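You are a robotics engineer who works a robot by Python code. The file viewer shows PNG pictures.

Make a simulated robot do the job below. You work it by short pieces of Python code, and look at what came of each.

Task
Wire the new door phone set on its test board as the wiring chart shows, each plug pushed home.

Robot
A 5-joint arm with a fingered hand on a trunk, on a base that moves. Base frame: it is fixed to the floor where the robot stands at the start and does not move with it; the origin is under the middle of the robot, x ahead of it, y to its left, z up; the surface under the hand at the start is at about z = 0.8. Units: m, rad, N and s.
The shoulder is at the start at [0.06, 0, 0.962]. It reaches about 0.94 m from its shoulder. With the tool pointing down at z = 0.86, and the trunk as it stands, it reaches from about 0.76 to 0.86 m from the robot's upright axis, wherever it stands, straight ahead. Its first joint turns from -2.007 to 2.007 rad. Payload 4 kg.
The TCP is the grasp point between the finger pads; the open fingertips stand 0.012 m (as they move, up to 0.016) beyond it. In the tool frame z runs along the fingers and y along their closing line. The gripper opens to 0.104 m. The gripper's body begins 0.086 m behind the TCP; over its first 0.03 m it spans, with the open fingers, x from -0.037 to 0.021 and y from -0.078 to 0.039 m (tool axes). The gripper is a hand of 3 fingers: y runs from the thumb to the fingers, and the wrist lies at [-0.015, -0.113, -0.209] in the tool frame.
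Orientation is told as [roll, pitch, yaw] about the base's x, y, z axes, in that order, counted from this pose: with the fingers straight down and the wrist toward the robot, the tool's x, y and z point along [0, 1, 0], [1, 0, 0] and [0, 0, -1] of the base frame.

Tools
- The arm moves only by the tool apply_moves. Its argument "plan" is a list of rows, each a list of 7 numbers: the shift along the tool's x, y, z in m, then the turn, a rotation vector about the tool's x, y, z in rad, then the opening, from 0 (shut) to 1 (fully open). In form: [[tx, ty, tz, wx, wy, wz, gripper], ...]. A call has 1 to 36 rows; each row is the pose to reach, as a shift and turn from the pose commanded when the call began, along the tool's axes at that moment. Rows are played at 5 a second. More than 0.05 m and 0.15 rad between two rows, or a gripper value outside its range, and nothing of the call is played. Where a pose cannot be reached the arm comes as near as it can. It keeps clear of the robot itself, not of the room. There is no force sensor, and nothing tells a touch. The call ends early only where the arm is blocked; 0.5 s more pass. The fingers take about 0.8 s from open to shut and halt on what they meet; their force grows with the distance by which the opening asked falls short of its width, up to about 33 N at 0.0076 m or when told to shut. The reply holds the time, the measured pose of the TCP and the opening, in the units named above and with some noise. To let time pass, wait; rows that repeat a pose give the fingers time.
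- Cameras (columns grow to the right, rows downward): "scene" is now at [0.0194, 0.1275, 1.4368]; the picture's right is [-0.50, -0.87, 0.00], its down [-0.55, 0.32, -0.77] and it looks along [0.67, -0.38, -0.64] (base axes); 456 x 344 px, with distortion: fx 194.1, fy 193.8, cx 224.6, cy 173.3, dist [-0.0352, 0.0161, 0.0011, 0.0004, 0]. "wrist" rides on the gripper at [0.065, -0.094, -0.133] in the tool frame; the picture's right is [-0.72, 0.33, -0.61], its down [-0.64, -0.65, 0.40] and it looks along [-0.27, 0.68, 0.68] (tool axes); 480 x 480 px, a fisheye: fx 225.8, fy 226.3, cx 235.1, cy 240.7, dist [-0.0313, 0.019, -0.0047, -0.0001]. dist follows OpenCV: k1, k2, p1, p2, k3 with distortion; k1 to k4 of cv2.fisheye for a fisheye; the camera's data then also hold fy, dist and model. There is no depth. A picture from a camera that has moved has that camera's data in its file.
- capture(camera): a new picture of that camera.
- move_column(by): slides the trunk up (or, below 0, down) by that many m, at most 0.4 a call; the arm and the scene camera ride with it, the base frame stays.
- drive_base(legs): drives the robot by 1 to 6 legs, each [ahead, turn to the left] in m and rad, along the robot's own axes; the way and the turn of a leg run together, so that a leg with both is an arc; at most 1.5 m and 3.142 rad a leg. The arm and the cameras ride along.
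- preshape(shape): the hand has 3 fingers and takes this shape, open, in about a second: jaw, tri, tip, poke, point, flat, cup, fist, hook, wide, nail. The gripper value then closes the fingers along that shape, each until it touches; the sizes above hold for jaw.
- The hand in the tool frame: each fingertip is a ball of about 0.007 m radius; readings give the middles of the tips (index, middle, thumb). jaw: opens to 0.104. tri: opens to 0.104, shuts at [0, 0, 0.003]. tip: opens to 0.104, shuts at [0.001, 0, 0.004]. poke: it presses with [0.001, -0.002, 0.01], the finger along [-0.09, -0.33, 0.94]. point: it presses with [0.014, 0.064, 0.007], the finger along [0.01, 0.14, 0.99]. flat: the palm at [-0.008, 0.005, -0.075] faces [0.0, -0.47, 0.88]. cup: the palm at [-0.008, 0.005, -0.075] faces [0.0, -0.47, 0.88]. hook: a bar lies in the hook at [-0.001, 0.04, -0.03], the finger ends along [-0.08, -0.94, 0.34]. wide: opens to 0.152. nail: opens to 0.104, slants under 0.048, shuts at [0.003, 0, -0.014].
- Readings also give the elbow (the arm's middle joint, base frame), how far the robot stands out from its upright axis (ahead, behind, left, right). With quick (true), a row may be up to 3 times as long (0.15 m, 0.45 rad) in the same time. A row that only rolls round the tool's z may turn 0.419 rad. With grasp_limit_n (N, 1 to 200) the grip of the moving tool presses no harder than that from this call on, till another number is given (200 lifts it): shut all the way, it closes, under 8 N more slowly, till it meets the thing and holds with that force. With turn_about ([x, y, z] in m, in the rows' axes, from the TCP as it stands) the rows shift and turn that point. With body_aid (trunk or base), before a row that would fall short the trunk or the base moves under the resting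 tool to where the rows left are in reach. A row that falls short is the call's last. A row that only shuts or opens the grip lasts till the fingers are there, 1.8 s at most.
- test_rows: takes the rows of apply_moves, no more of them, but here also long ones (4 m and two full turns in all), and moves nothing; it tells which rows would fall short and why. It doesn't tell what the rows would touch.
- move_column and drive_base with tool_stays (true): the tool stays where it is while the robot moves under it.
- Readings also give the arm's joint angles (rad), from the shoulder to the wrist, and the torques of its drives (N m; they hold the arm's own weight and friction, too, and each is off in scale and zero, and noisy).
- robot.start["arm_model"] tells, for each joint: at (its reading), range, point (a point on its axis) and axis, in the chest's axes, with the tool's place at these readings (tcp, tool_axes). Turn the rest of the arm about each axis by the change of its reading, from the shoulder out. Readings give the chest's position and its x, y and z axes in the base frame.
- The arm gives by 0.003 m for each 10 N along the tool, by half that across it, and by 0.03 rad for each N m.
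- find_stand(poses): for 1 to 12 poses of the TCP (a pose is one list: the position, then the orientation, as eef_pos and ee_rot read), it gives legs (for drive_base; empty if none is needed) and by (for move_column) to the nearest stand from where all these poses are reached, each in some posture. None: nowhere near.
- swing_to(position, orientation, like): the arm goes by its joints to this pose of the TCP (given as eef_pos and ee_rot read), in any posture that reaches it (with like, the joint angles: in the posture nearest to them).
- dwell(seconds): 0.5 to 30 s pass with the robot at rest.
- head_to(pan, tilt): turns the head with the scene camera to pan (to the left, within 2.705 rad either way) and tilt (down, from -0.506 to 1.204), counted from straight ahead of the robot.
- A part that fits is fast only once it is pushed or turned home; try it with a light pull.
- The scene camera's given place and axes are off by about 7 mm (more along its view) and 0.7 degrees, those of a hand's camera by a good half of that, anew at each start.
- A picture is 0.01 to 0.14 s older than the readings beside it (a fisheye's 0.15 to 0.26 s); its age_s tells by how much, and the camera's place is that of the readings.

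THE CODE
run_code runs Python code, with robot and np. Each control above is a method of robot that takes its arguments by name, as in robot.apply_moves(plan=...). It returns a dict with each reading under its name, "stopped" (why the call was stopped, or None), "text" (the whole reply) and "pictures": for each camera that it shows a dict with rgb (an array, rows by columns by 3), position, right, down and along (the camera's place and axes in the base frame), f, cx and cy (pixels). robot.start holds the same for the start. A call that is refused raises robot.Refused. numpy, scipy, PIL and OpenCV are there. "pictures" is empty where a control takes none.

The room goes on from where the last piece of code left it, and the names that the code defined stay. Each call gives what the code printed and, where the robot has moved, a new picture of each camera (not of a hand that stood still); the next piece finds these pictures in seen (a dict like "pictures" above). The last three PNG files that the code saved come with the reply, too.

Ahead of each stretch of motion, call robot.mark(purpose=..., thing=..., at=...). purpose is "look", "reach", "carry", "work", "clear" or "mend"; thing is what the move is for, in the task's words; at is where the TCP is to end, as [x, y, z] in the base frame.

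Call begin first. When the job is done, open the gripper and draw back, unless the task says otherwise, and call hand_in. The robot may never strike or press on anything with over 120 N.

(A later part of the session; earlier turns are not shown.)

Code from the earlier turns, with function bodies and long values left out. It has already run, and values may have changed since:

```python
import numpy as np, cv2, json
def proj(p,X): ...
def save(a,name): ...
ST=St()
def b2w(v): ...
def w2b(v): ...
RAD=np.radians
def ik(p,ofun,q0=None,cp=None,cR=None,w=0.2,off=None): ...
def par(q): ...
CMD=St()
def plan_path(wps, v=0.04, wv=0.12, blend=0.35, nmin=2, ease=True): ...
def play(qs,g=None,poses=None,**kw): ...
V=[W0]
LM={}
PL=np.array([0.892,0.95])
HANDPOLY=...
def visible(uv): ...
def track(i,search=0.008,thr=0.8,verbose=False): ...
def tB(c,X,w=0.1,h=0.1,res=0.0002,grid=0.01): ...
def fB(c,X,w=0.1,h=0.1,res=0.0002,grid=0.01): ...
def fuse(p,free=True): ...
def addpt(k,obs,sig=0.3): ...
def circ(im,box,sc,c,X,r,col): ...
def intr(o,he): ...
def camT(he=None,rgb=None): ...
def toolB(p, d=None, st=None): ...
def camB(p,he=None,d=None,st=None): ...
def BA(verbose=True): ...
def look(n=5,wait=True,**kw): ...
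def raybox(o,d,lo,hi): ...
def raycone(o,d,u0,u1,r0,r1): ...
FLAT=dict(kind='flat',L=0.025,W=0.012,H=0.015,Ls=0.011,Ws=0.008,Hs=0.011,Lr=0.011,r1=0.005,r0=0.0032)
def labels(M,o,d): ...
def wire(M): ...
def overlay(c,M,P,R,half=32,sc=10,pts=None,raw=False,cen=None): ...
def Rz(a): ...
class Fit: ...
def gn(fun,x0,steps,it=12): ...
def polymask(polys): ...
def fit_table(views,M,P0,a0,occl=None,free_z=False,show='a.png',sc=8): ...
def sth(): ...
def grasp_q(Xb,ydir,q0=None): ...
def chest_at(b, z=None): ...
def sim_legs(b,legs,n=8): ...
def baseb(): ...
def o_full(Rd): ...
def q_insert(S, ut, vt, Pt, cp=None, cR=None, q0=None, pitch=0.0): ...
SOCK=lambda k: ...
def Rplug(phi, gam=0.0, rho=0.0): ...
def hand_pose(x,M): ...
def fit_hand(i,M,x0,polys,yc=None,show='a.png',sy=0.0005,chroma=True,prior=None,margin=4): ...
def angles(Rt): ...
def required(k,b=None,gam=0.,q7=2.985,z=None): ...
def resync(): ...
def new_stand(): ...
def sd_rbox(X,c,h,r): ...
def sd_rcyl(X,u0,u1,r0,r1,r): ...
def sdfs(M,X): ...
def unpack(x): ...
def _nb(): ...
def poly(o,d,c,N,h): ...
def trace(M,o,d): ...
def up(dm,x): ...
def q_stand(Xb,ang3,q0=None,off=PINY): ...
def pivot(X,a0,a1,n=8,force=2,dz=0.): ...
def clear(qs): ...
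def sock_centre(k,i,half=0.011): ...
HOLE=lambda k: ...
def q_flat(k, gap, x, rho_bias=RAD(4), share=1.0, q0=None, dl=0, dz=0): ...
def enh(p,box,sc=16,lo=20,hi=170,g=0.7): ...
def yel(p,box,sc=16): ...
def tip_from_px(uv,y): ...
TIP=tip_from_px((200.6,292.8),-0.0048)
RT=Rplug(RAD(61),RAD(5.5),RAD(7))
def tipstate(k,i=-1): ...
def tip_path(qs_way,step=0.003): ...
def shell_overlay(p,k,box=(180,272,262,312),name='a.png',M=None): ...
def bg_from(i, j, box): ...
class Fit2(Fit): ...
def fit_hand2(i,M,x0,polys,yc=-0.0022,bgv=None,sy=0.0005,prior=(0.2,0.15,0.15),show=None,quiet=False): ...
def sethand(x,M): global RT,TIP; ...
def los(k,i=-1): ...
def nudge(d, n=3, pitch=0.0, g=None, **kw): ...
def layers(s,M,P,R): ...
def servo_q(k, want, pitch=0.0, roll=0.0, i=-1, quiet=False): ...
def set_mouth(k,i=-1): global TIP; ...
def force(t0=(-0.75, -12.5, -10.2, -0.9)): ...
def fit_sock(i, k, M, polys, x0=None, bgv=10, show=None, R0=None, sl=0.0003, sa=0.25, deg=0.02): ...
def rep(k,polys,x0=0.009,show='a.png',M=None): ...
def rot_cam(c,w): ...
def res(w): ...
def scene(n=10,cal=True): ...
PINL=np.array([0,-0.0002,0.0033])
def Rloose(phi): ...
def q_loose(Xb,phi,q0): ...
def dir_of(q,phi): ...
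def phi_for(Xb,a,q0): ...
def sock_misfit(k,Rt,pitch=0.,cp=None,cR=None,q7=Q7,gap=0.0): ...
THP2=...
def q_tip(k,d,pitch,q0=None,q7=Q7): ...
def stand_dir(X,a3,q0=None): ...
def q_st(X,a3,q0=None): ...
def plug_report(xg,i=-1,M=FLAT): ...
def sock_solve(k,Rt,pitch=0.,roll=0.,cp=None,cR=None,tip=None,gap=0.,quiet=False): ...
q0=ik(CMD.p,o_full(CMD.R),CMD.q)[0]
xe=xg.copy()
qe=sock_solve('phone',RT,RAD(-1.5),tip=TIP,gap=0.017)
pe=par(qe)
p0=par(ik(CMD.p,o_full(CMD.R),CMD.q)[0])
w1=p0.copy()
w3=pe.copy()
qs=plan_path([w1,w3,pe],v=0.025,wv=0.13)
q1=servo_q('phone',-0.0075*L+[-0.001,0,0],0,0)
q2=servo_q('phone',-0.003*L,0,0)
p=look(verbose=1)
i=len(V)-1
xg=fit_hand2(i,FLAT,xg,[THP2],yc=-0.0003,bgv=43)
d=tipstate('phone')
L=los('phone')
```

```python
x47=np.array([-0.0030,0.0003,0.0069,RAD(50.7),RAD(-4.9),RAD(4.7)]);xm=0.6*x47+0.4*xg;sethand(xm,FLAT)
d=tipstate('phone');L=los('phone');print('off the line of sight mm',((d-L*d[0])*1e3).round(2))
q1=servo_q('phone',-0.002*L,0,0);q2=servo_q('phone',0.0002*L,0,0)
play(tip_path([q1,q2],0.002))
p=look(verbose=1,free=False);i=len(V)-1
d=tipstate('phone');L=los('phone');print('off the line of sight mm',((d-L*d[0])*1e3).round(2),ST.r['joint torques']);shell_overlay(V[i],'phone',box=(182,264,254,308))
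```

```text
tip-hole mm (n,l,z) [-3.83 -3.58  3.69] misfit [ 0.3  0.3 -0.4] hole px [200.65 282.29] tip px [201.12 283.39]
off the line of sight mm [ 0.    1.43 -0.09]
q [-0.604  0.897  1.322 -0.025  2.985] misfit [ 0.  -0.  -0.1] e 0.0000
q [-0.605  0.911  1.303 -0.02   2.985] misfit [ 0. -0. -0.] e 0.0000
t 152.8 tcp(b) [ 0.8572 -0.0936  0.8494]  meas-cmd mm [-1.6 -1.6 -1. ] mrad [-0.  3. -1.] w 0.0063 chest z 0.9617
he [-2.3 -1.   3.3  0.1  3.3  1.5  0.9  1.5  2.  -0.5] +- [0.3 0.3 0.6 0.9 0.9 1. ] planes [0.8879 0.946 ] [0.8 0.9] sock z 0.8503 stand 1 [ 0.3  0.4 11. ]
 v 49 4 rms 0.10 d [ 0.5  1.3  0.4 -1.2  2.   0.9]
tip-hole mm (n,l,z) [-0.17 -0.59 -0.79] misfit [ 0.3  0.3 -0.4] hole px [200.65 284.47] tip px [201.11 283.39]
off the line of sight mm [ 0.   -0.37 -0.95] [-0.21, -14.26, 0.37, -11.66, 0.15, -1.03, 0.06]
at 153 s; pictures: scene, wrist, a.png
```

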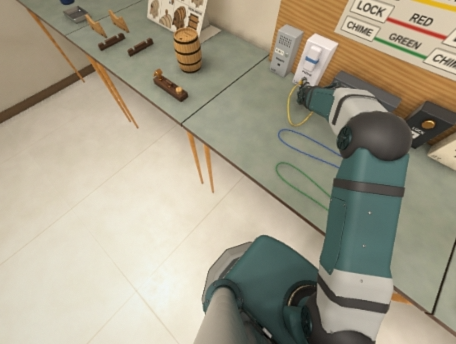

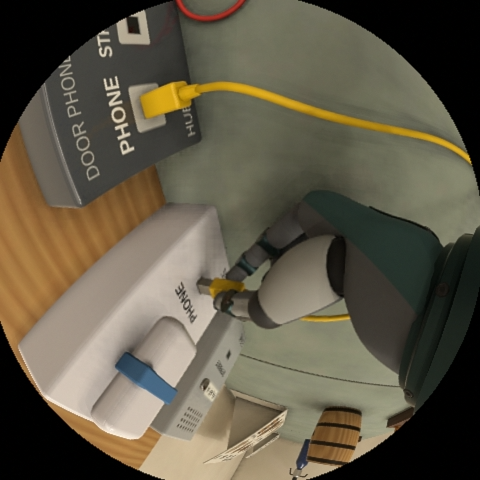

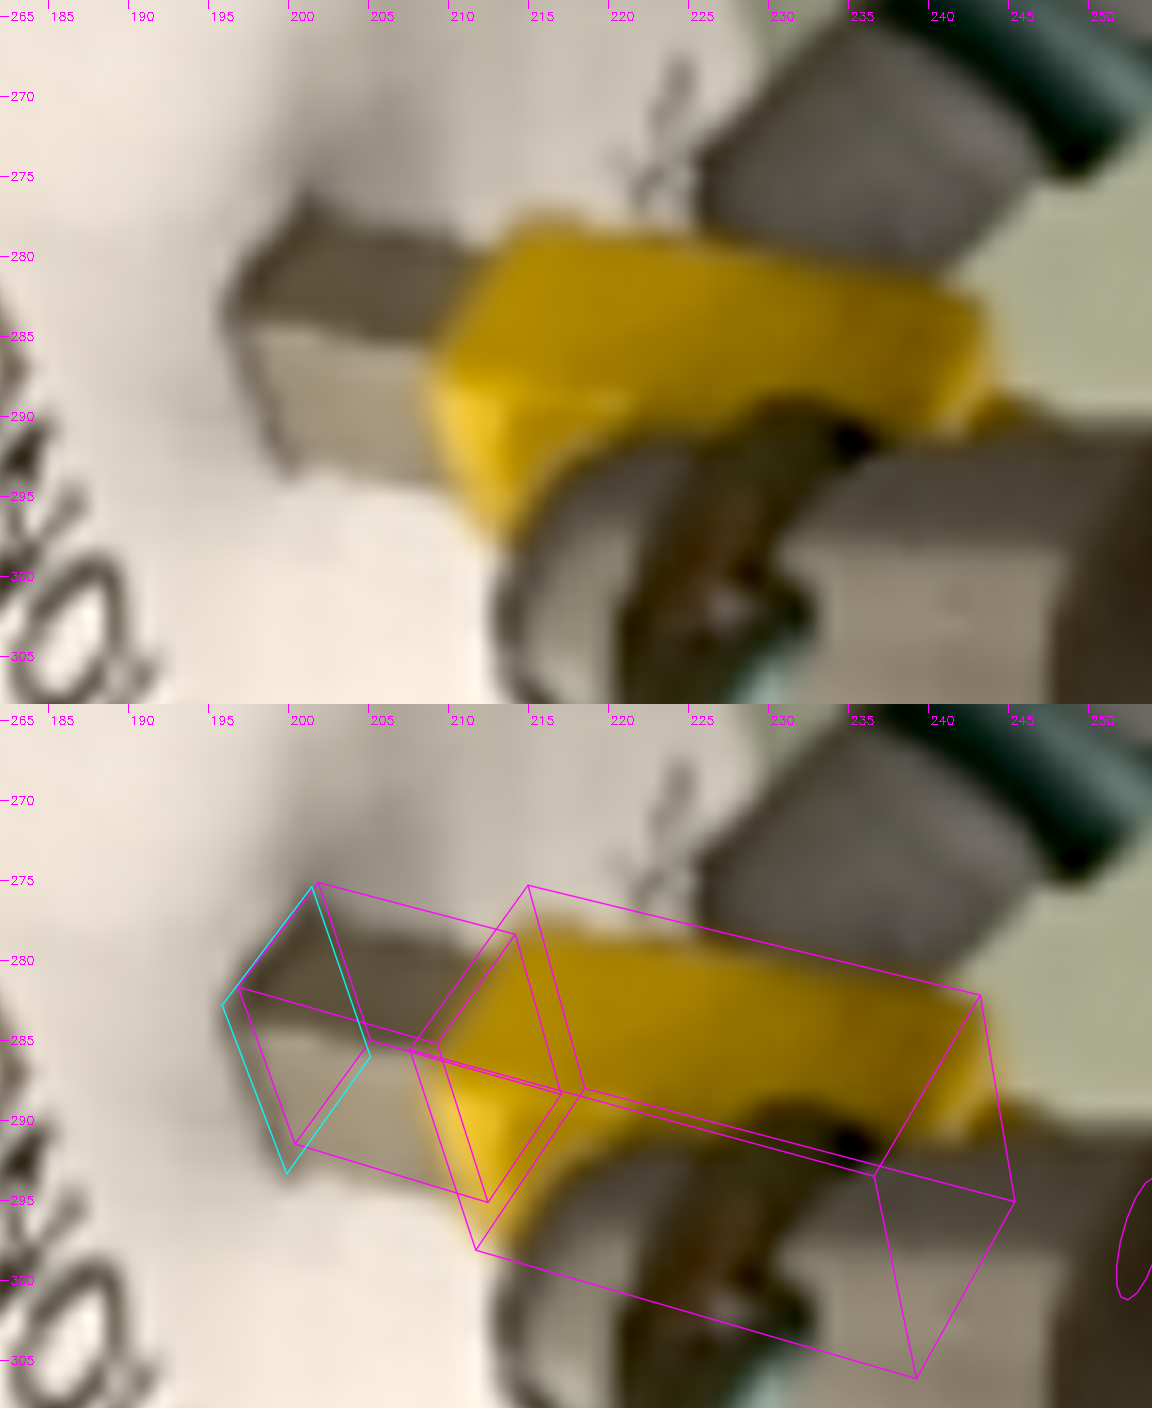

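```python
nudge([[0.001,0.0002,0.0012],[0.003,0.0003,0.0018],[0.0055,0.0002,0.0019],[0.008,0.0,0.002]])
T0=(-0.5,-14.0,-11.0,-0.98)
def rep(k,polys,x0=0.009,show='a.png',M=None,bgv=43,deg=0.03):
    p=look(verbose=0,free=False);tp,tR=toolB(p)
    print('pinch-hole',((tp+tR@PINL-HOLE(k))*1e3).round(1),'cmd-meas',(w2b(p['cp']-p['tp'])*1e3).round(1),'F',force(T0))
    return fit_sock(len(V)-1,k,M or FLAT,polys,x0=[x0,0,0,0,0,0],deg=deg,show=show,bgv=bgv)
x=rep('phone',[THP2],0.007)
```

```text
t 154.5 tcp(b) [ 0.8659 -0.092   0.8522]  meas-cmd mm [-0.9 -0.  -0.2] mrad [0. 4. 0.] w 0.0045 chest z 0.9617
pinch-hole [-21.   -3.2   1.4] cmd-meas [ 0.9 -0.1  0.3] F [ 2.   0.7 -0.2]
v 50 depth 0.1 off l,z [0.5 1.2] roll,pitch(+down),yaw [ 6.7 -4.3 -0.7] rms 1.19 pinch in plug [-8.2  3.6  3.4] pinch-hole [-20.4  -2.9   2.8]
at 155 s; pictures: scene, wrist, a.png
```

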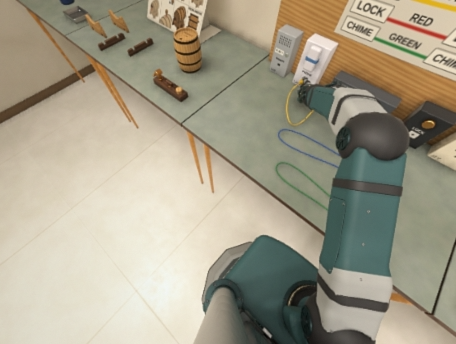

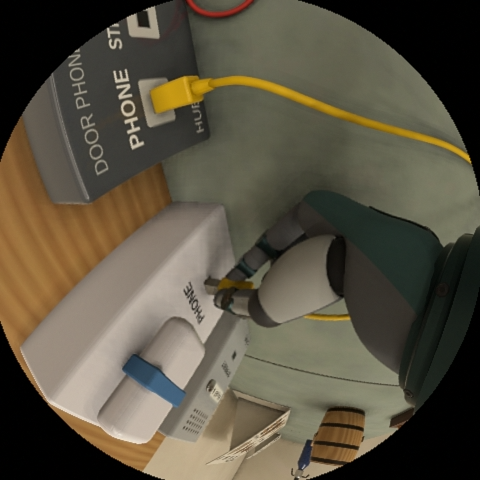

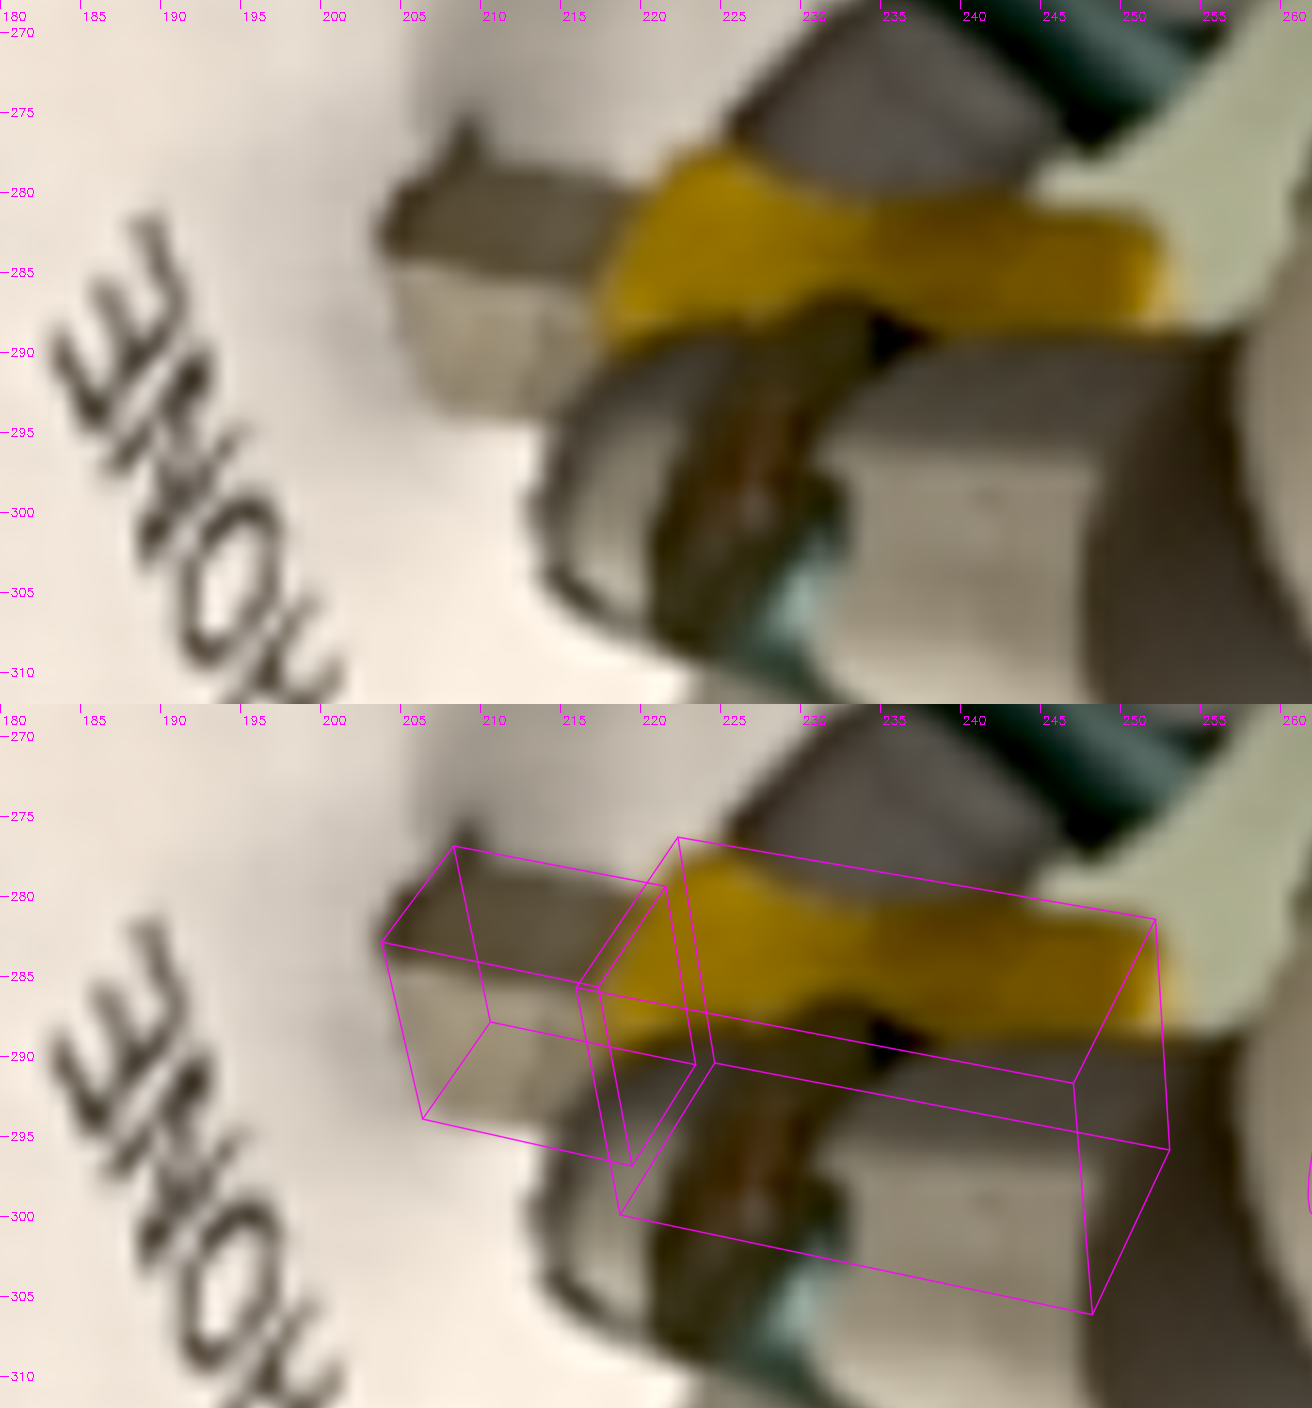

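```python
TH50=[(210,302),(213,293),(220,288),(232,284),(240,287),(256,287),(260,275),(266,268),(300,270),(300,340),(245,325),(220,314)]
ID50=[(224,276),(232,262),(240,250),(275,250),(252,277),(243,281),(232,282)]
i=50;print(V[i]['tips'])
for y0 in (0.0,):
    x50=fit_hand2(i,FLAT,np.array([-0.0075,0.0,0.0005,RAD(51),RAD(-2),RAD(9)]),[TH50,ID50],yc=y0,sy=0.002,bgv=43)
sethand(x50,FLAT);d=tipstate('phone');L=los('phone');print('off the line of sight mm',((d-L*d[0])*1e3).round(2));shell_overlay(V[i],'phone',box=(192,264,262,308))
_,Pt,Rt=hand_pose(x50,FLAT);print('balls in plug',((V[-1]['tips'][[0,2]]-Pt)@Rt*1e3).round(1))
box=(190,268,225,300)
save(np.hstack([enh(V[j],box,sc=12,lo=0,hi=255,g=0.8) for j in (48,49,50)]),'b.png')
```

```text
[[ 0.0013  0.0091  0.0038]
 [-0.0091 -0.0045 -0.0532]
 [ 0.0007 -0.0094  0.003 ]]
v 50 grip mm [-7.3  1.2  1. ] phi 46.1 gam 2.3 rho 10.3 rms 0.73 tip px [206.65 285.22]
tip-hole mm (n,l,z) [-0.59 -1.44  2.64] misfit [ 5.3 -7.9 -4.8] hole px [208.03 284.04] tip px [206.65 285.22]
off the line of sight mm [ 0.   -0.61  2.01]
balls in plug [[-7.3 -7.3  5.7]
 [-7.6 10.9  2.5]]
at 155 s; pictures: a.png, b.png
```

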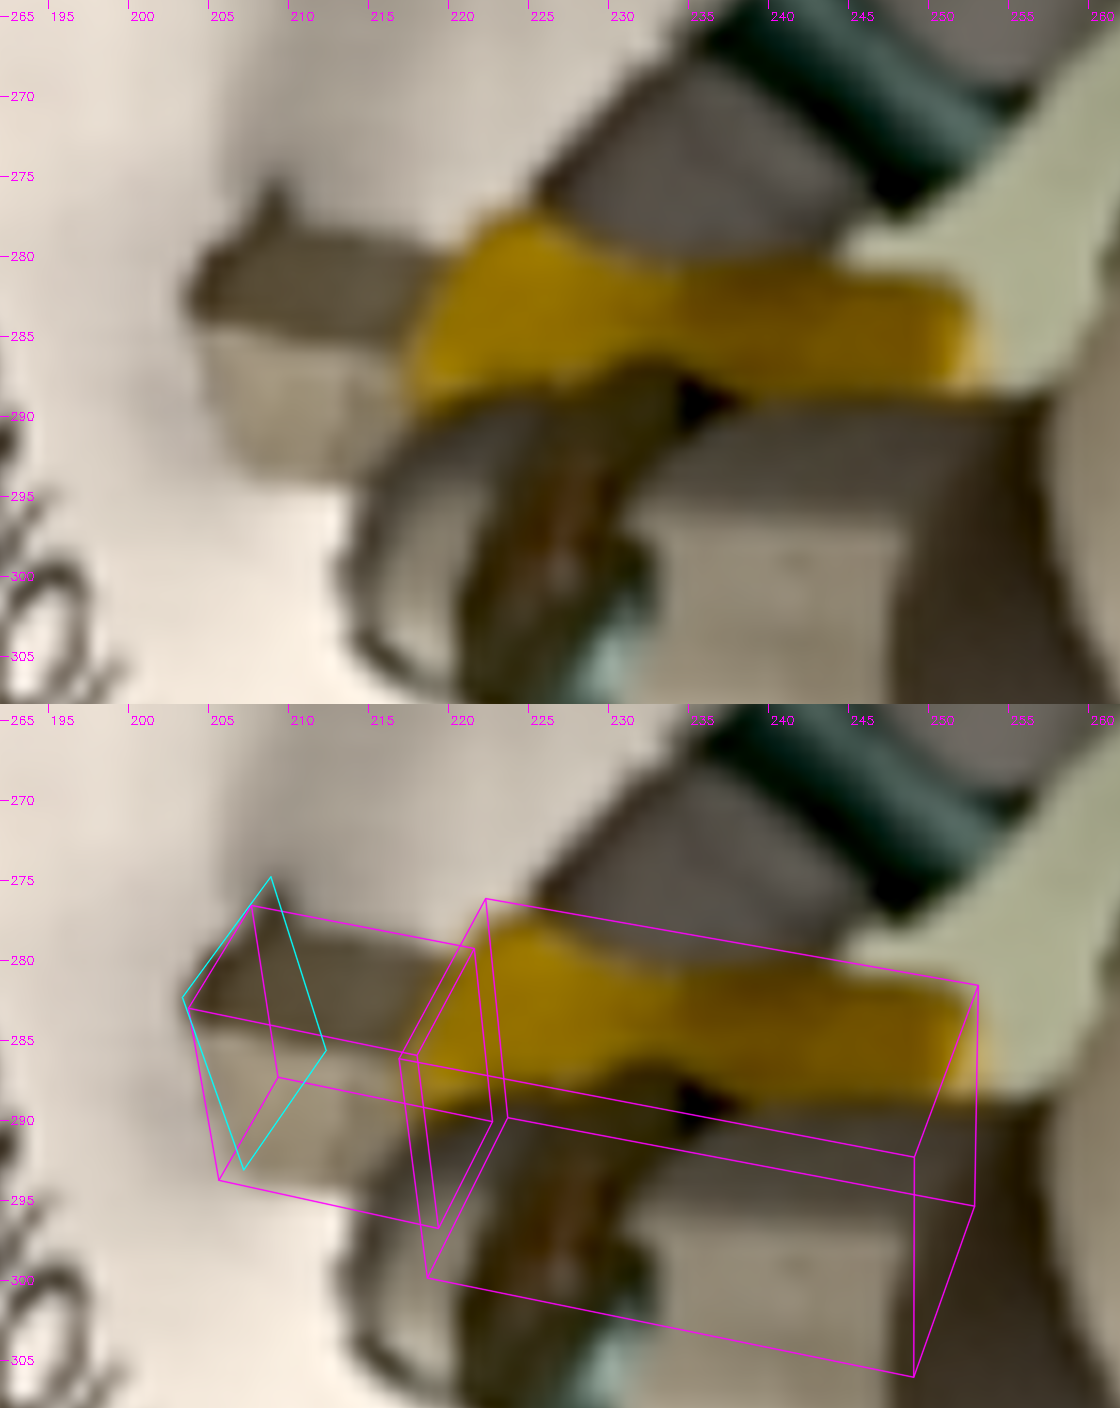

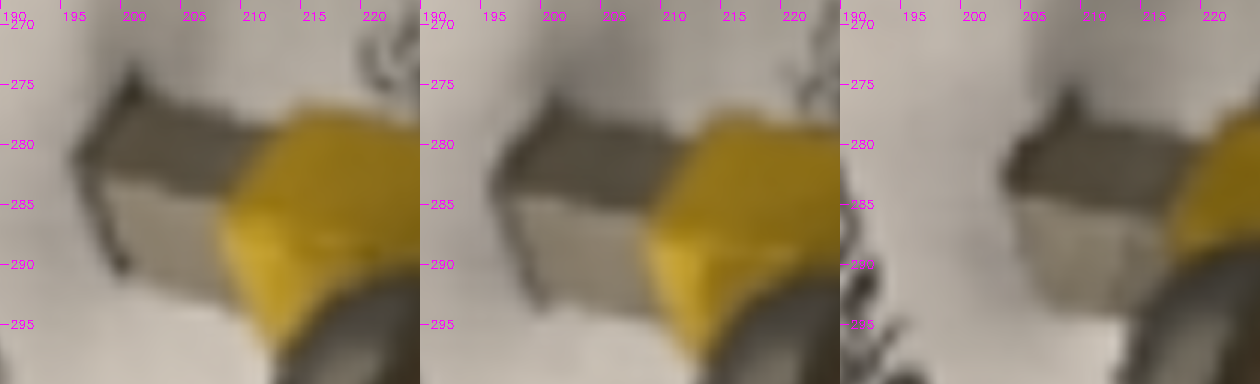

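```python
robot.mark(purpose='mend',thing='second yellow plug: line up with the PHONE socket again',at=list(ST.p+b2w([-0.003,-0.002,0.002])))
q0=ik(CMD.p,o_full(CMD.R),CMD.q)[0]
# offsets between command and tip are taken from the last free view
def servo2(k,want,pitch=0.,roll=0.,i=-1,off=np.zeros(3),quiet=False):
    return servo_q(k,np.asarray(want)+off,pitch,roll,i,quiet)
qa=servo_q('phone',np.array([-0.0028,-0.0018,0.0028]),RAD(6),RAD(4))
qb=servo_q('phone',-0.0025*L,RAD(1),RAD(0.5))
qs=[(q0+qa)/2,qa]+[qa+(qb-qa)*s for s in (0.35,0.7,1)];clear(qs)
play(qs)
p=look(verbose=1);i=len(V)-1;print(p['tips'],p['width'])
xg=fit_hand2(i,FLAT,x50,[TH50,ID50],yc=0.0005,sy=0.001,bgv=43)
sethand(xg,FLAT);d=tipstate('phone');L=los('phone');print('off the line of sight mm',((d-L*d[0])*1e3).round(2));shell_overlay(V[i],'phone',box=(190,264,262,308))
```

```text
q [-0.601  0.919  1.251  0.065  2.986] misfit [ 4.  -6.  -4.8] e 0.0000
q [-0.599  0.923  1.169  0.249  2.987] misfit [ 0.5 -1.  -4.9] e 0.0000
over bench mm [ 9. 10. 12. 15. 17.] to face mm [14. 15. 15. 15. 16.]
t 156.2 tcp(b) [ 0.8642 -0.0955  0.8543]  meas-cmd mm [-0.7 -1.5 -1.3] mrad [-1. -3.  2.] w 0.0043 chest z 0.9617
he [-2.2 -1.   3.3  0.1  3.3  1.6  0.9  1.5  2.1 -0.5] +- [0.3 0.3 0.6 0.9 0.9 1. ] planes [0.8879 0.946 ] [0.8 0.9] sock z 0.8503 stand 1 [ 0.3  0.4 11.1]
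 v 51 0 rms 0.00 d [0. 0. 0. 0. 0. 0.]
[[ 0.0013  0.0091  0.0038]
 [-0.0091 -0.0045 -0.0532]
 [ 0.0016 -0.0092  0.0027]] 0.0043
v 51 grip mm [-6.3  0.4  0.2] phi 46.9 gam 2.4 rho 8.3 rms 0.67 tip px [205.82 285.27]
tip-hole mm (n,l,z) [-0.99 -5.75  3.94] misfit [-1.7 -1.4 -3.9] hole px [208.06 287.08] tip px [205.82 285.27]
off the line of sight mm [ 0.   -4.22  2.48]
at 157 s; pictures: scene, wrist, a.png
```

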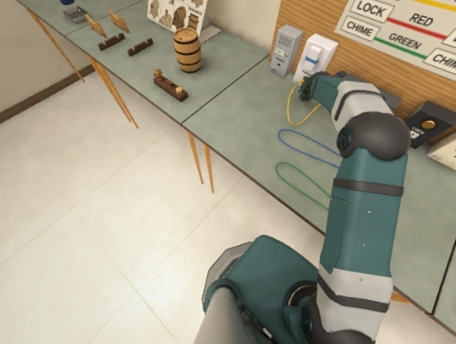

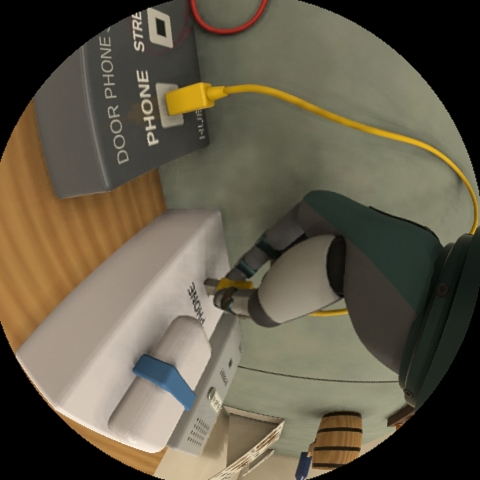

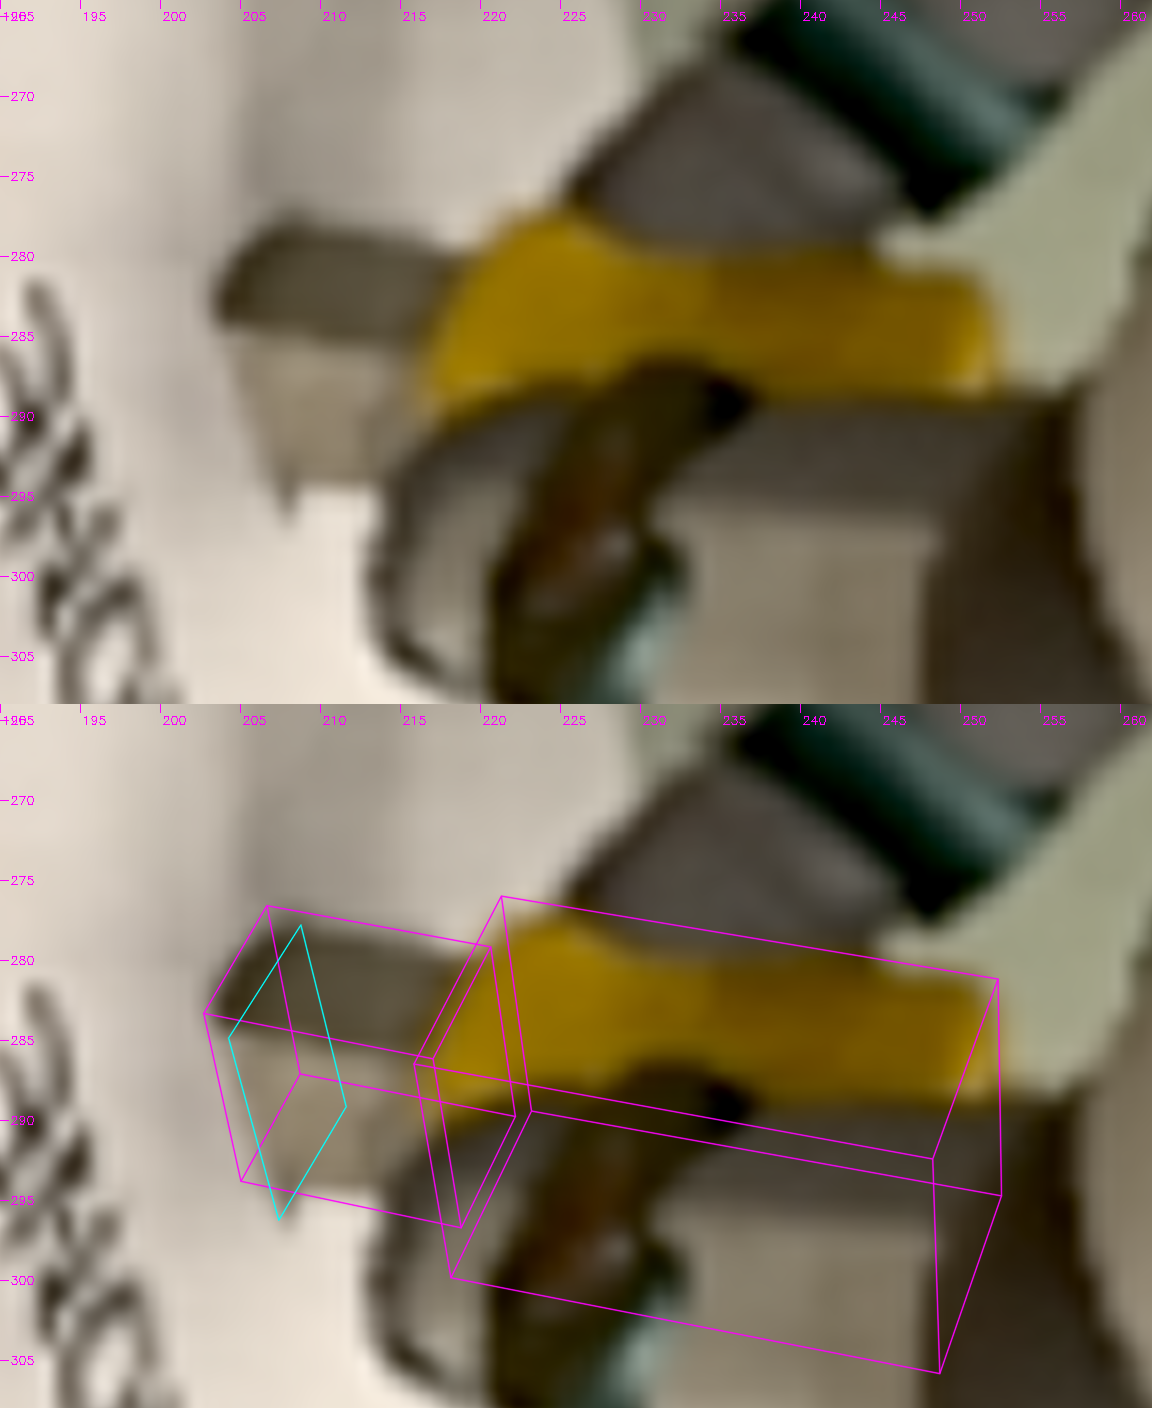

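```python
print({k:(L['ref'],L['hw'],L['hh'],np.round(L['lz'],3)) for k,L in LM.items()})
for i in (49,50,51): print(track(i,0.006,thr=0.8,verbose=True),list(V[i]['obs']))
save(np.hstack([fB(camB(V[51]),np.array([PL[0],-0.18,0.86]),0.3,0.13,0.00025)]),'a.png')
```

```text
{'street': (1, 0.016, 0.013, array([0.051, 0.851])), 'tSTREET': (1, 0.026, 0.01, array([0.05 , 0.873])), 'flat': (1, 0.024, 0.013, array([0.063, 0.905])), 'grille': (1, 0.032, 0.02, array([0.051, 0.95 ])), 'line1': (1, 0.016, 0.009, array([0.072, 0.815])), 'phone': (1, 0.016, 0.013, array([-0.084,  0.851])), 'tPHONE': (1, 0.026, 0.01, array([-0.084,  0.873])), 'line2': (1, 0.017, 0.009, array([-0.055,  0.816])), 'hP': (1, 0.021, 0.018, array([-0.225,  0.85 ])), 'hS': (1, 0.021, 0.018, array([-0.28 ,  0.851])), 'hC': (1, 0.021, 0.018, array([-0.336,  0.851])), 'hL': (1, 0.021, 0.018, array([-0.392,  0.851])), 'lock': (1, 0.022, 0.018, array([-0.533,  0.851])), 'chime': (1, 0.026, 0.022, array([-0.672,  0.863])), 'hub': (1, 0.018, 0.009, array([-0.209,  0.816])), 'cP1': (0, 0.05, 0.018, array([-0.172,  1.159])), 'cL1': (0, 0.05, 0.018, array([-0.172,  1.105])), 'cC1': (0, 0.05, 0.018, array([-0.172,  1.051])), 'cY': (0, 0.05, 0.018, array([-0.308,  1.164])), 'cR': (0, 0.05, 0.018, array([-0.308,  1.111])), 'cG': (0, 0.05, 0.018, array([-0.308,  1.057])), 'cB': (0, 0.05, 0.018, array([-0.308,  1.219])), 'cS2': (0, 0.05, 0.018, array([-0.444,  1.213])), 'cP2': (0, 0.05, 0.018, array([-0.444,  1.159])), 'cL2': (0, 0.05, 0.018, array([-0.444,  1.105])), 'cC2': (0, 0.05, 0.018, array([-0.444,  1.051]))}
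tSTREET 0.98; flat 0.9; grille 0.89; phone 0.62; tPHONE 0.91; hP 0.56; hub 0.23; 4 ['tSTREET', 'flat', 'grille', 'tPHONE']
tSTREET 0.98; flat 0.9; grille 0.88; hP 0.57; hub 0.21; 3 ['tSTREET', 'flat', 'grille']
hP 0.58; hub 0.18; 0 []
at 157 s; pictures: a.png
```

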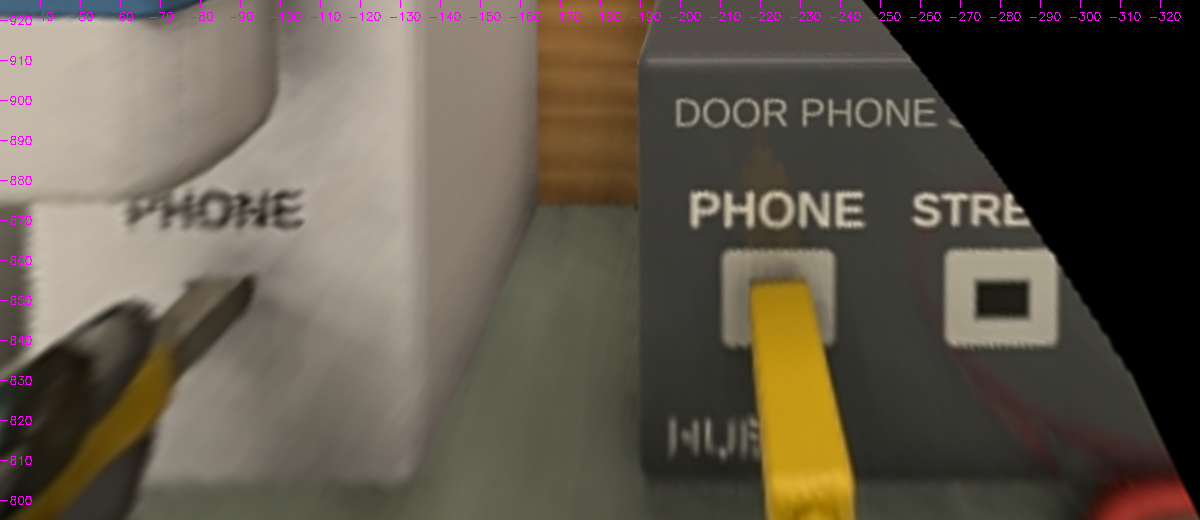

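```python
print(LM['hP'])
def addlm(k,l,z,hw,hh,ref): LM[k]=dict(ref=ref,hw=hw,hh=hh,lz=np.array([l,z]),uv=None,pl=0)
addlm('tNE',-0.098,0.873,0.012,0.008,47)
addlm('tHP',-0.2245,0.874,0.024,0.008,47);addlm('tDOOR',-0.213,0.897,0.018,0.007,47);addlm('tDPH',-0.245,0.897,0.014,0.007,47)
addlm('tST',-0.268,0.874,0.012,0.008,47)
_vis=visible
def visible(uv):
    uv=np.atleast_2d(uv)
    if np.hypot(uv[:,0]-235.1,uv[:,1]-240.7).max()>246 or uv.min()<2 or uv.max()>477: return False
    return all(cv2.pointPolygonTest(HANDPOLY,(float(a),float(b)),False)<0 for a,b in uv[::max(1,len(uv)//60)])
print(HANDPOLY.ravel())
for i in (41,42,43,44,45,47,48,49,50,51): print(i,track(i,0.005,thr=0.8,verbose=i>47),list(V[i]['obs']) if i>47 else '')
BA(5)
print(sock_centre('phone',47),sock_centre('phone',41),HOLE('phone'))
```

```text
{'pl': 0, 'lz': array([-0.2248085 ,  0.85030103]), 'hw': 0.021, 'hh': 0.018, 'ref': 1, 'uv': array([287.09315244, 155.20454957])}
[480. 225. 435. 228. 370. 200. 325. 185. 300. 192. 268. 215. 238. 235.
 225. 262. 205. 300. 200. 330. 240. 348. 285. 348. 345. 310. 395. 385.
 410. 420. 480. 420.]
41 9 
42 9 
43 13 
44 11 
45 11 
47 10 
tSTREET 0.97; flat 0.91; grille 0.89; phone 0.64; tPHONE 0.91; hP 0.56; hub 0.22; tNE 0.95; tHP 0.97; tDOOR 0.97; 48 7 ['tSTREET', 'flat', 'grille', 'tPHONE', 'tNE', 'tHP', 'tDOOR']
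tSTREET 0.98; flat 0.9; grille 0.89; phone 0.62; tPHONE 0.91; hP 0.56; hub 0.23; tNE 0.95; tHP 0.98; tDOOR 0.98; 49 7 ['tSTREET', 'flat', 'grille', 'tPHONE', 'tNE', 'tHP', 'tDOOR']
tSTREET 0.98; flat 0.9; grille 0.88; hP 0.57; hub 0.2; tNE 0.94; tHP 0.98; tDOOR 0.97; 50 6 ['tSTREET', 'flat', 'grille', 'tNE', 'tHP', 'tDOOR']
hP 0.58; hub 0.16; tNE 0.95; tHP 0.99; tDOOR 0.99; tDPH 0.88; 51 4 ['tNE', 'tHP', 'tDOOR', 'tDPH']
he [-2.2 -1.   3.1 -0.4  3.2  1.8  1.4  1.4  2.5 -0.6] +- [0.3 0.3 0.6 0.8 0.8 0.9] planes [0.888  0.9461] [0.8 0.8] sock z 0.8503 stand 1 [ 0.4  0.4 11.3]
 v 47 10 rms 0.05 d [ 0.1  0.5  0.1 -1.  -0.2  1.7]
 v 48 7 rms 0.09 d [ 0.6 -0.6  0.1  0.2  1.7 -0.8]
 v 49 7 rms 0.10 d [ 0.5  0.7  0.5 -0.5  1.3 -0. ]
 v 50 6 rms 0.08 d [-0.8  0.  -0.5 -1.   0.6 -0.6]
 v 51 4 rms 0.02 d [ 0.  -0.   0.3 -0.6  0.4 -0.3]
(array([ 0.88797786, -0.08360913,  0.85064419]), np.float64(12.949299270062637), np.float64(9.212321640780146)) (array([ 0.88797786, -0.08361114,  0.85065851]), np.float64(12.973332574704788), np.float64(9.282033276231784)) [ 0.88797786 -0.08362431  0.85076671]
at 157 s; pictures: none, as the robot has not moved
```

```python
def shell_ov(i,k,x,box=(196,270,226,302),sc=18,M=None):
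    M=M or FLAT;p=V[i];im=enh(p,box,sc=sc,lo=0,hi=220,g=0.8);im2=im.copy();c=camT();_,Pt,Rt=hand_pose(x,M)
    if M['kind']=='flat':
        r=0.001;t=np.linspace(0,np.pi/2,4);ring=np.array([[0,a*(0.004-r+r*np.cos(u)),b*(0.006-r+r*np.sin(u))] for a,b,tt in((1,1,t),(-1,1,t[::-1]),(-1,-1,t),(1,-1,t[::-1])) for u in tt])
        hole=np.array([[0,a*.0065,b*.0045] for a,b in((1,1),(1,-1),(-1,-1),(-1,1))])
    else:
        t=np.linspace(0,2*np.pi,24);ring=np.c_[0*t,np.cos(t),np.sin(t)]*M['Ws']/2;hole=np.c_[0*t,np.cos(t),np.sin(t)]*RH
    for s in (M['Ls'],0):
        uv=(proj(c,Pt+(ring+[s,0,0])@Rt.T)-box[:2])*sc;cv2.polylines(im2,[np.round(uv*16).astype(np.int32)],True,(255,0,255),1,cv2.LINE_AA,4)
    uv=(proj(camB(p),HOLE(k)+hole)-box[:2])*sc;cv2.polylines(im2,[np.round(uv*16).astype(np.int32)],True,(0,255,255),1,cv2.LINE_AA,4)
    return np.vstack([im,im2])
def state(i,k,x,M=None):
    sethand(x,M or FLAT);d=tipstate(k,i);L=los(k,i);o=d-L*d[0];print('   off the line of sight (l,z) mm',(o[1:]*1e3).round(2),'los',L.round(2));return d,L
x49=fit_hand2(49,FLAT,xm,[THP2],yc=-0.0003,bgv=47);state(49,'phone',x49)
x50=fit_hand2(50,FLAT,x50,[TH50,ID50],yc=0.0003,bgv=47);state(50,'phone',x50)
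x51=fit_hand2(51,FLAT,x50,[TH50,ID50],yc=0.0003,bgv=47);state(51,'phone',x51)
save(np.hstack([shell_ov(49,'phone',x49,(190,270,216,300)),shell_ov(50,'phone',x50,(198,270,224,300)),shell_ov(51,'phone',x51,(198,270,224,300))]),'a.png')
```

```text
v 49 grip mm [-3.1 -0.4  5.4] phi 48.3 gam 0.1 rho 1.7 rms 0.70 tip px [199.99 284.88]
tip-hole mm (n,l,z) [-1.69 -2.76  2.38] misfit [-3.2 -5.2 -3.1] hole px [200.6 284.7] tip px [199.99 284.88]
   off the line of sight (l,z) mm [-0.53  0.74] los [ 1.    1.33 -0.98]
v 50 grip mm [-6.6  0.2 -0.4] phi 47.2 gam 1.5 rho 9.5 rms 0.67 tip px [206.72 285.2 ]
tip-hole mm (n,l,z) [-1.11 -2.84  3.28] misfit [ 4.5 -7.  -3.8] hole px [208.35 284.49] tip px [206.72 285.2 ]
   off the line of sight (l,z) mm [-1.27  2.1 ] los [ 1.    1.41 -1.07]
v 51 grip mm [-6.2  0.2 -0. ] phi 47.1 gam 2.2 rho 7.7 rms 0.63 tip px [205.91 285.24]
tip-hole mm (n,l,z) [-1.08 -5.86  4.28] misfit [-2.3 -1.1 -3.7] hole px [208.25 286.87] tip px [205.91 285.24]
   off the line of sight (l,z) mm [-4.2   2.68] los [ 1.    1.54 -1.49]
at 157 s; pictures: a.png
```

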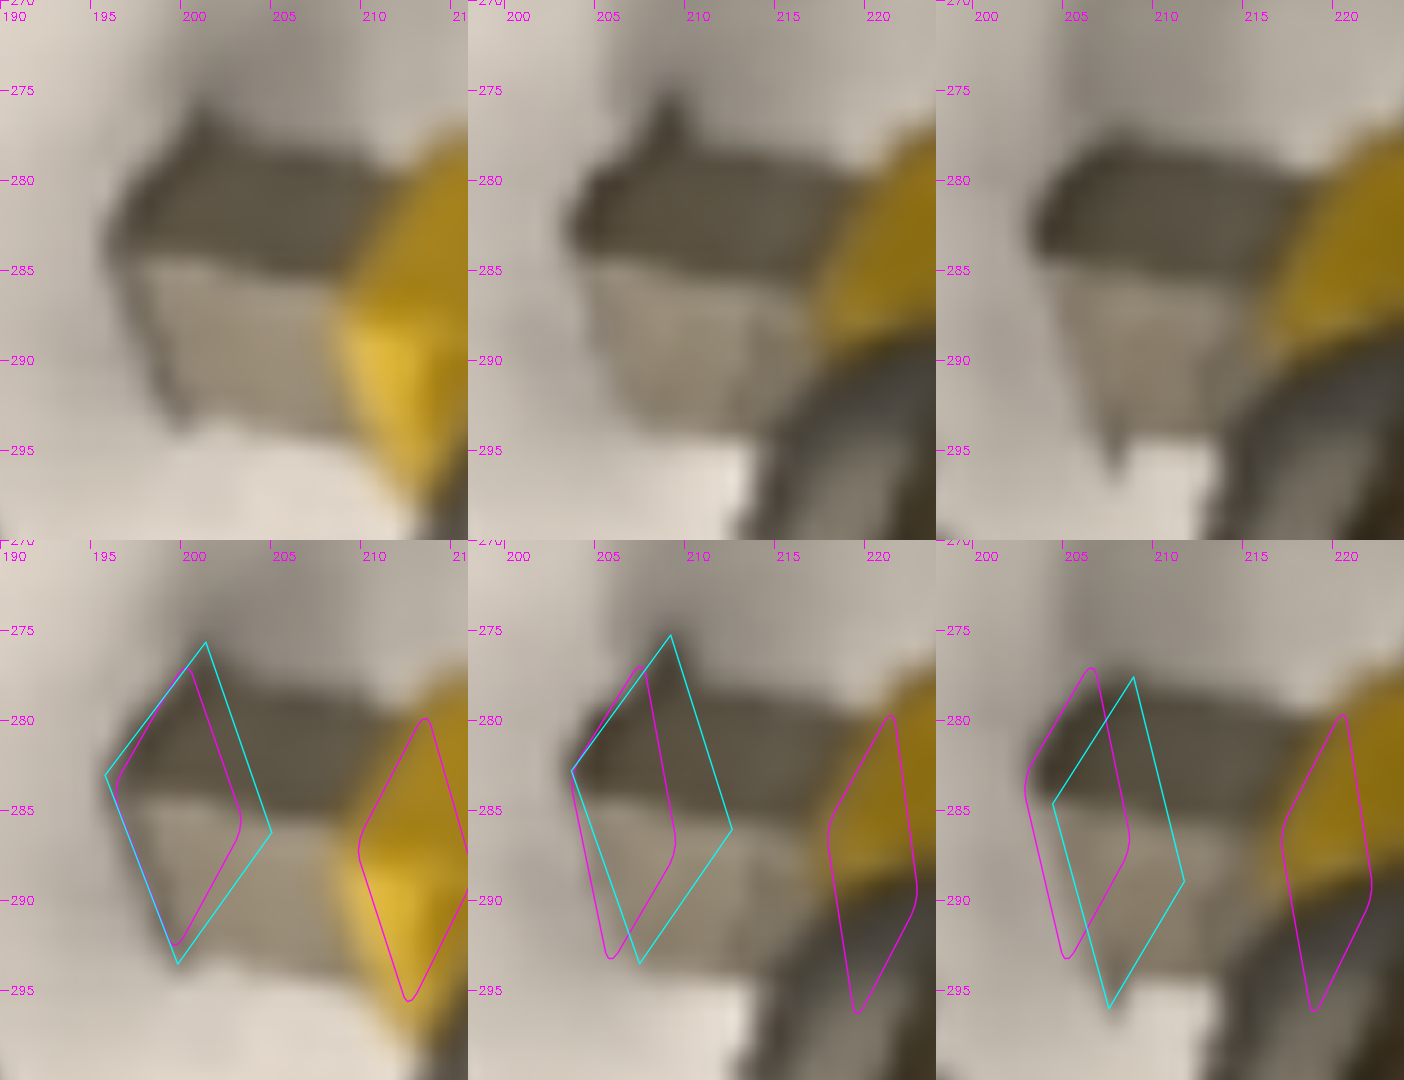

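```python
nudge([[-0.002,0,0],[-0.005,0.001,-0.0005],[-0.008,0.002,-0.001]])
p=look(n=8,verbose=1);i=len(V)-1;print(p['tips'],p['width'])
x52=fit_hand2(i,FLAT,x51,[TH50,ID50],yc=0.0003,sy=0.001,bgv=47);state(i,'phone',x52)
_,Pt,Rt=hand_pose(x52,FLAT);print('balls in plug',((V[-1]['tips'][[0,2]]-Pt)@Rt*1e3).round(1))
save(shell_ov(i,'phone',x52,(190,268,262,302),sc=18),'a.png')
```

```text
t 157.9 tcp(b) [ 0.856  -0.0923  0.8534]  meas-cmd mm [-0.9 -0.3 -1.2] mrad [-0.  0. -3.] w 0.0043 chest z 0.9617
he [-2.3 -1.   3.1 -0.4  3.3  1.9  1.5  1.4  2.6 -0.6] +- [0.3 0.3 0.6 0.8 0.8 0.9] planes [0.888  0.9462] [0.8 0.8] sock z 0.8503 stand 1 [ 0.4  0.3 11.4]
 v 52 8 rms 0.10 d [-0.1 -0.4  0.1 -0.3  1.1  0.5]
[[ 0.0013  0.0091  0.0038]
 [-0.0091 -0.0045 -0.0532]
 [ 0.0016 -0.0092  0.0027]] 0.0043
v 52 grip mm [-5.7  0.  -0.7] phi 49.8 gam 0.7 rho 4.8 rms 0.74 tip px [206.5  285.26]
tip-hole mm (n,l,z) [-9.61 -3.48  2.59] misfit [-4.9  1.  -1. ] hole px [198.38 284.53] tip px [206.5  285.26]
   off the line of sight (l,z) mm [  9.98 -10.35] los [ 1.    1.4  -1.35]
balls in plug [[-7.1 -9.   3.2]
 [-7.5  9.4  2.6]]
at 158 s; pictures: scene, wrist, a.png
```

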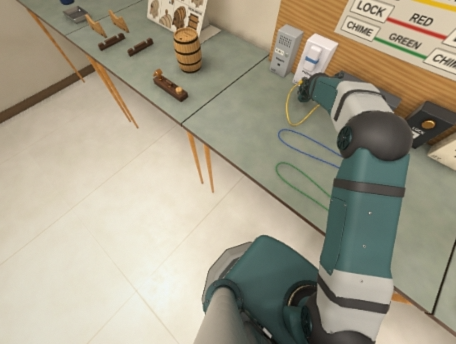

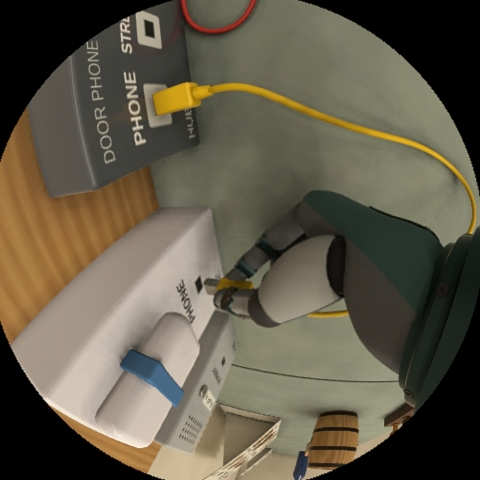

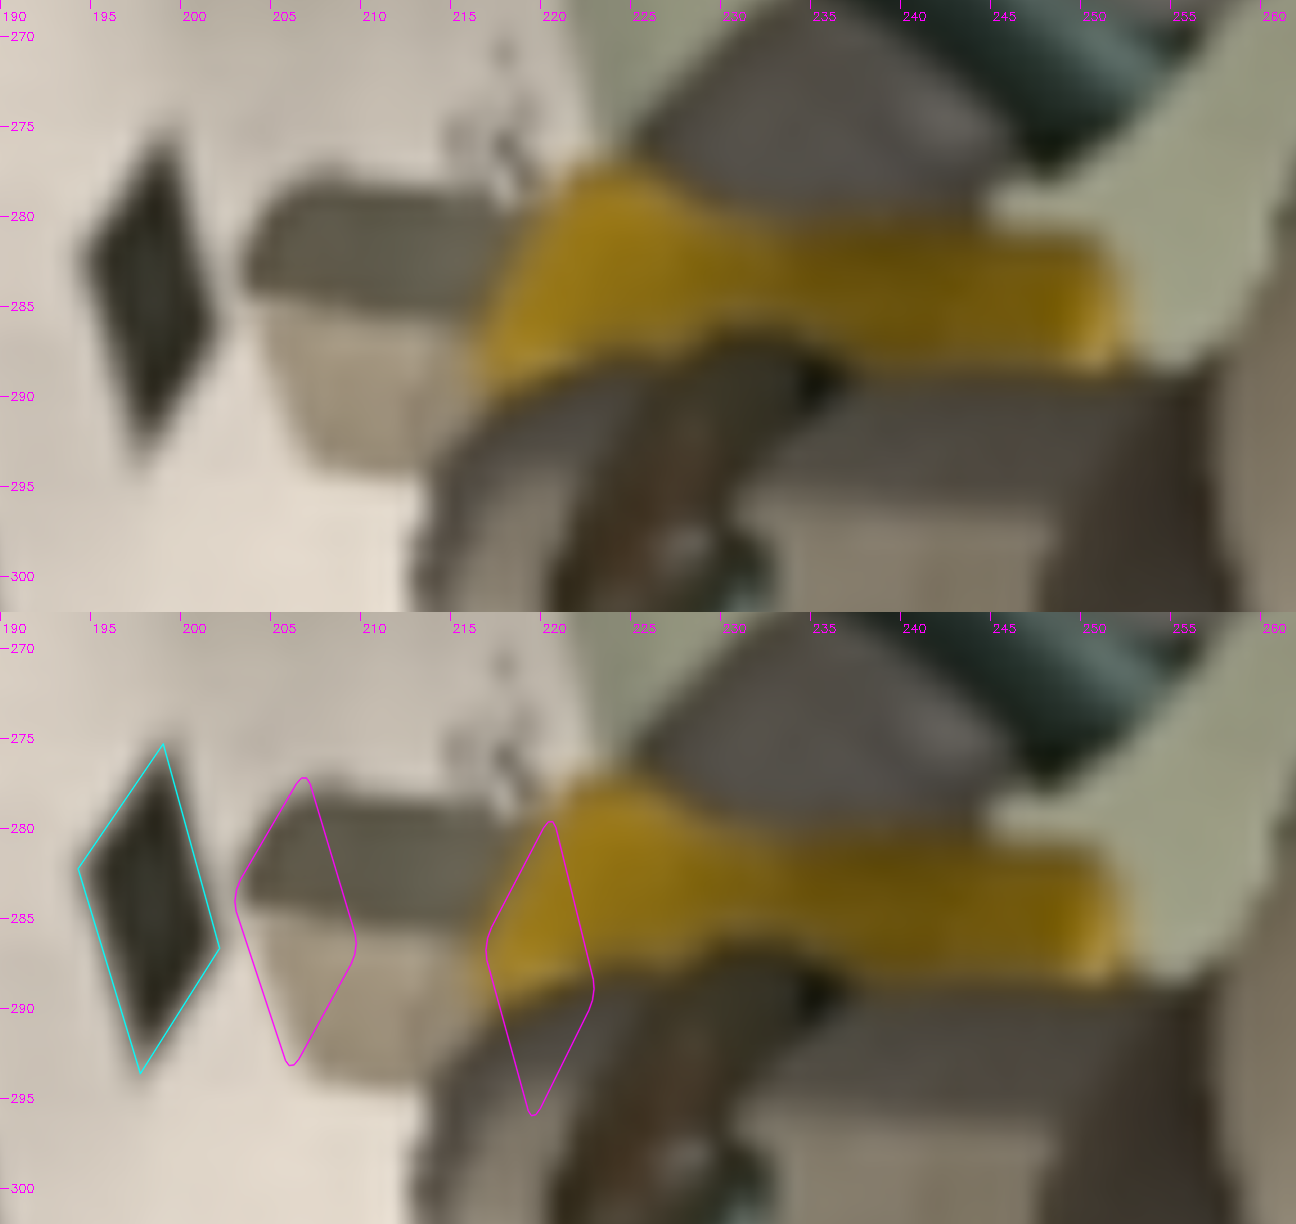

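```python
xm=0.7*x52+0.3*x51;d,L=state(52,'phone',xm)
robot.mark(purpose='work',thing='second yellow plug into the PHONE unit',at=list(ST.p+b2w([0.02,0.003,-0.004])))
Lx=np.array([1,1.45,-1.2])
q1=servo_q('phone',np.array([-0.005,-0.0035,0.003]),RAD(3.5),0);q2=servo_q('phone',-0.002*Lx,RAD(3.5),0)
q0=ik(CMD.p,o_full(CMD.R),CMD.q)[0]
play([q0+(q1-q0)*s for s in (0.3,0.65,1)]+[(q1+q2)/2,q2])
p=look(n=8,verbose=1);i=len(V)-1
d,L=state(i,'phone',xm);save(shell_ov(i,'phone',xm,(195,268,255,302),sc=18),'a.png')
```

```text
tip-hole mm (n,l,z) [-9.54 -3.61  2.74] misfit [-4.   0.5 -1.7] hole px [198.38 284.53] tip px [206.32 285.26]
   off the line of sight (l,z) mm [  9.76 -10.11] los [ 1.    1.4  -1.35]
q [-0.604  0.912  1.253  0.087  2.997] misfit [-0.8 -3.5 -2.4] e 0.0000
q [-0.603  0.922  1.236  0.094  2.997] misfit [-0.8 -3.5 -2.4] e 0.0000
t 159.5 tcp(b) [ 0.8627 -0.0909  0.8531]  meas-cmd mm [-1.7  0.3  0.7] mrad [-2. -1.  3.] w 0.0042 chest z 0.9617
he [-2.3 -1.   3.1 -0.4  3.3  1.9  1.6  1.4  2.6 -0.6] +- [0.3 0.3 0.6 0.8 0.8 0.9] planes [0.8881 0.9462] [0.8 0.8] sock z 0.8503 stand 1 [ 0.4  0.3 11.4]
 v 53 6 rms 0.08 d [-0.3 -0.5  0.6  0.1  0.3 -0.2]
tip-hole mm (n,l,z) [-3.15 -2.33  3.46] misfit [-0.9 -3.5 -2.3] hole px [205.59 283.64] tip px [206.33 285.25]
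   off the line of sight (l,z) mm [ 2.11 -0.27] los [ 1.    1.41 -1.18]
at 160 s; pictures: scene, wrist, a.png
```

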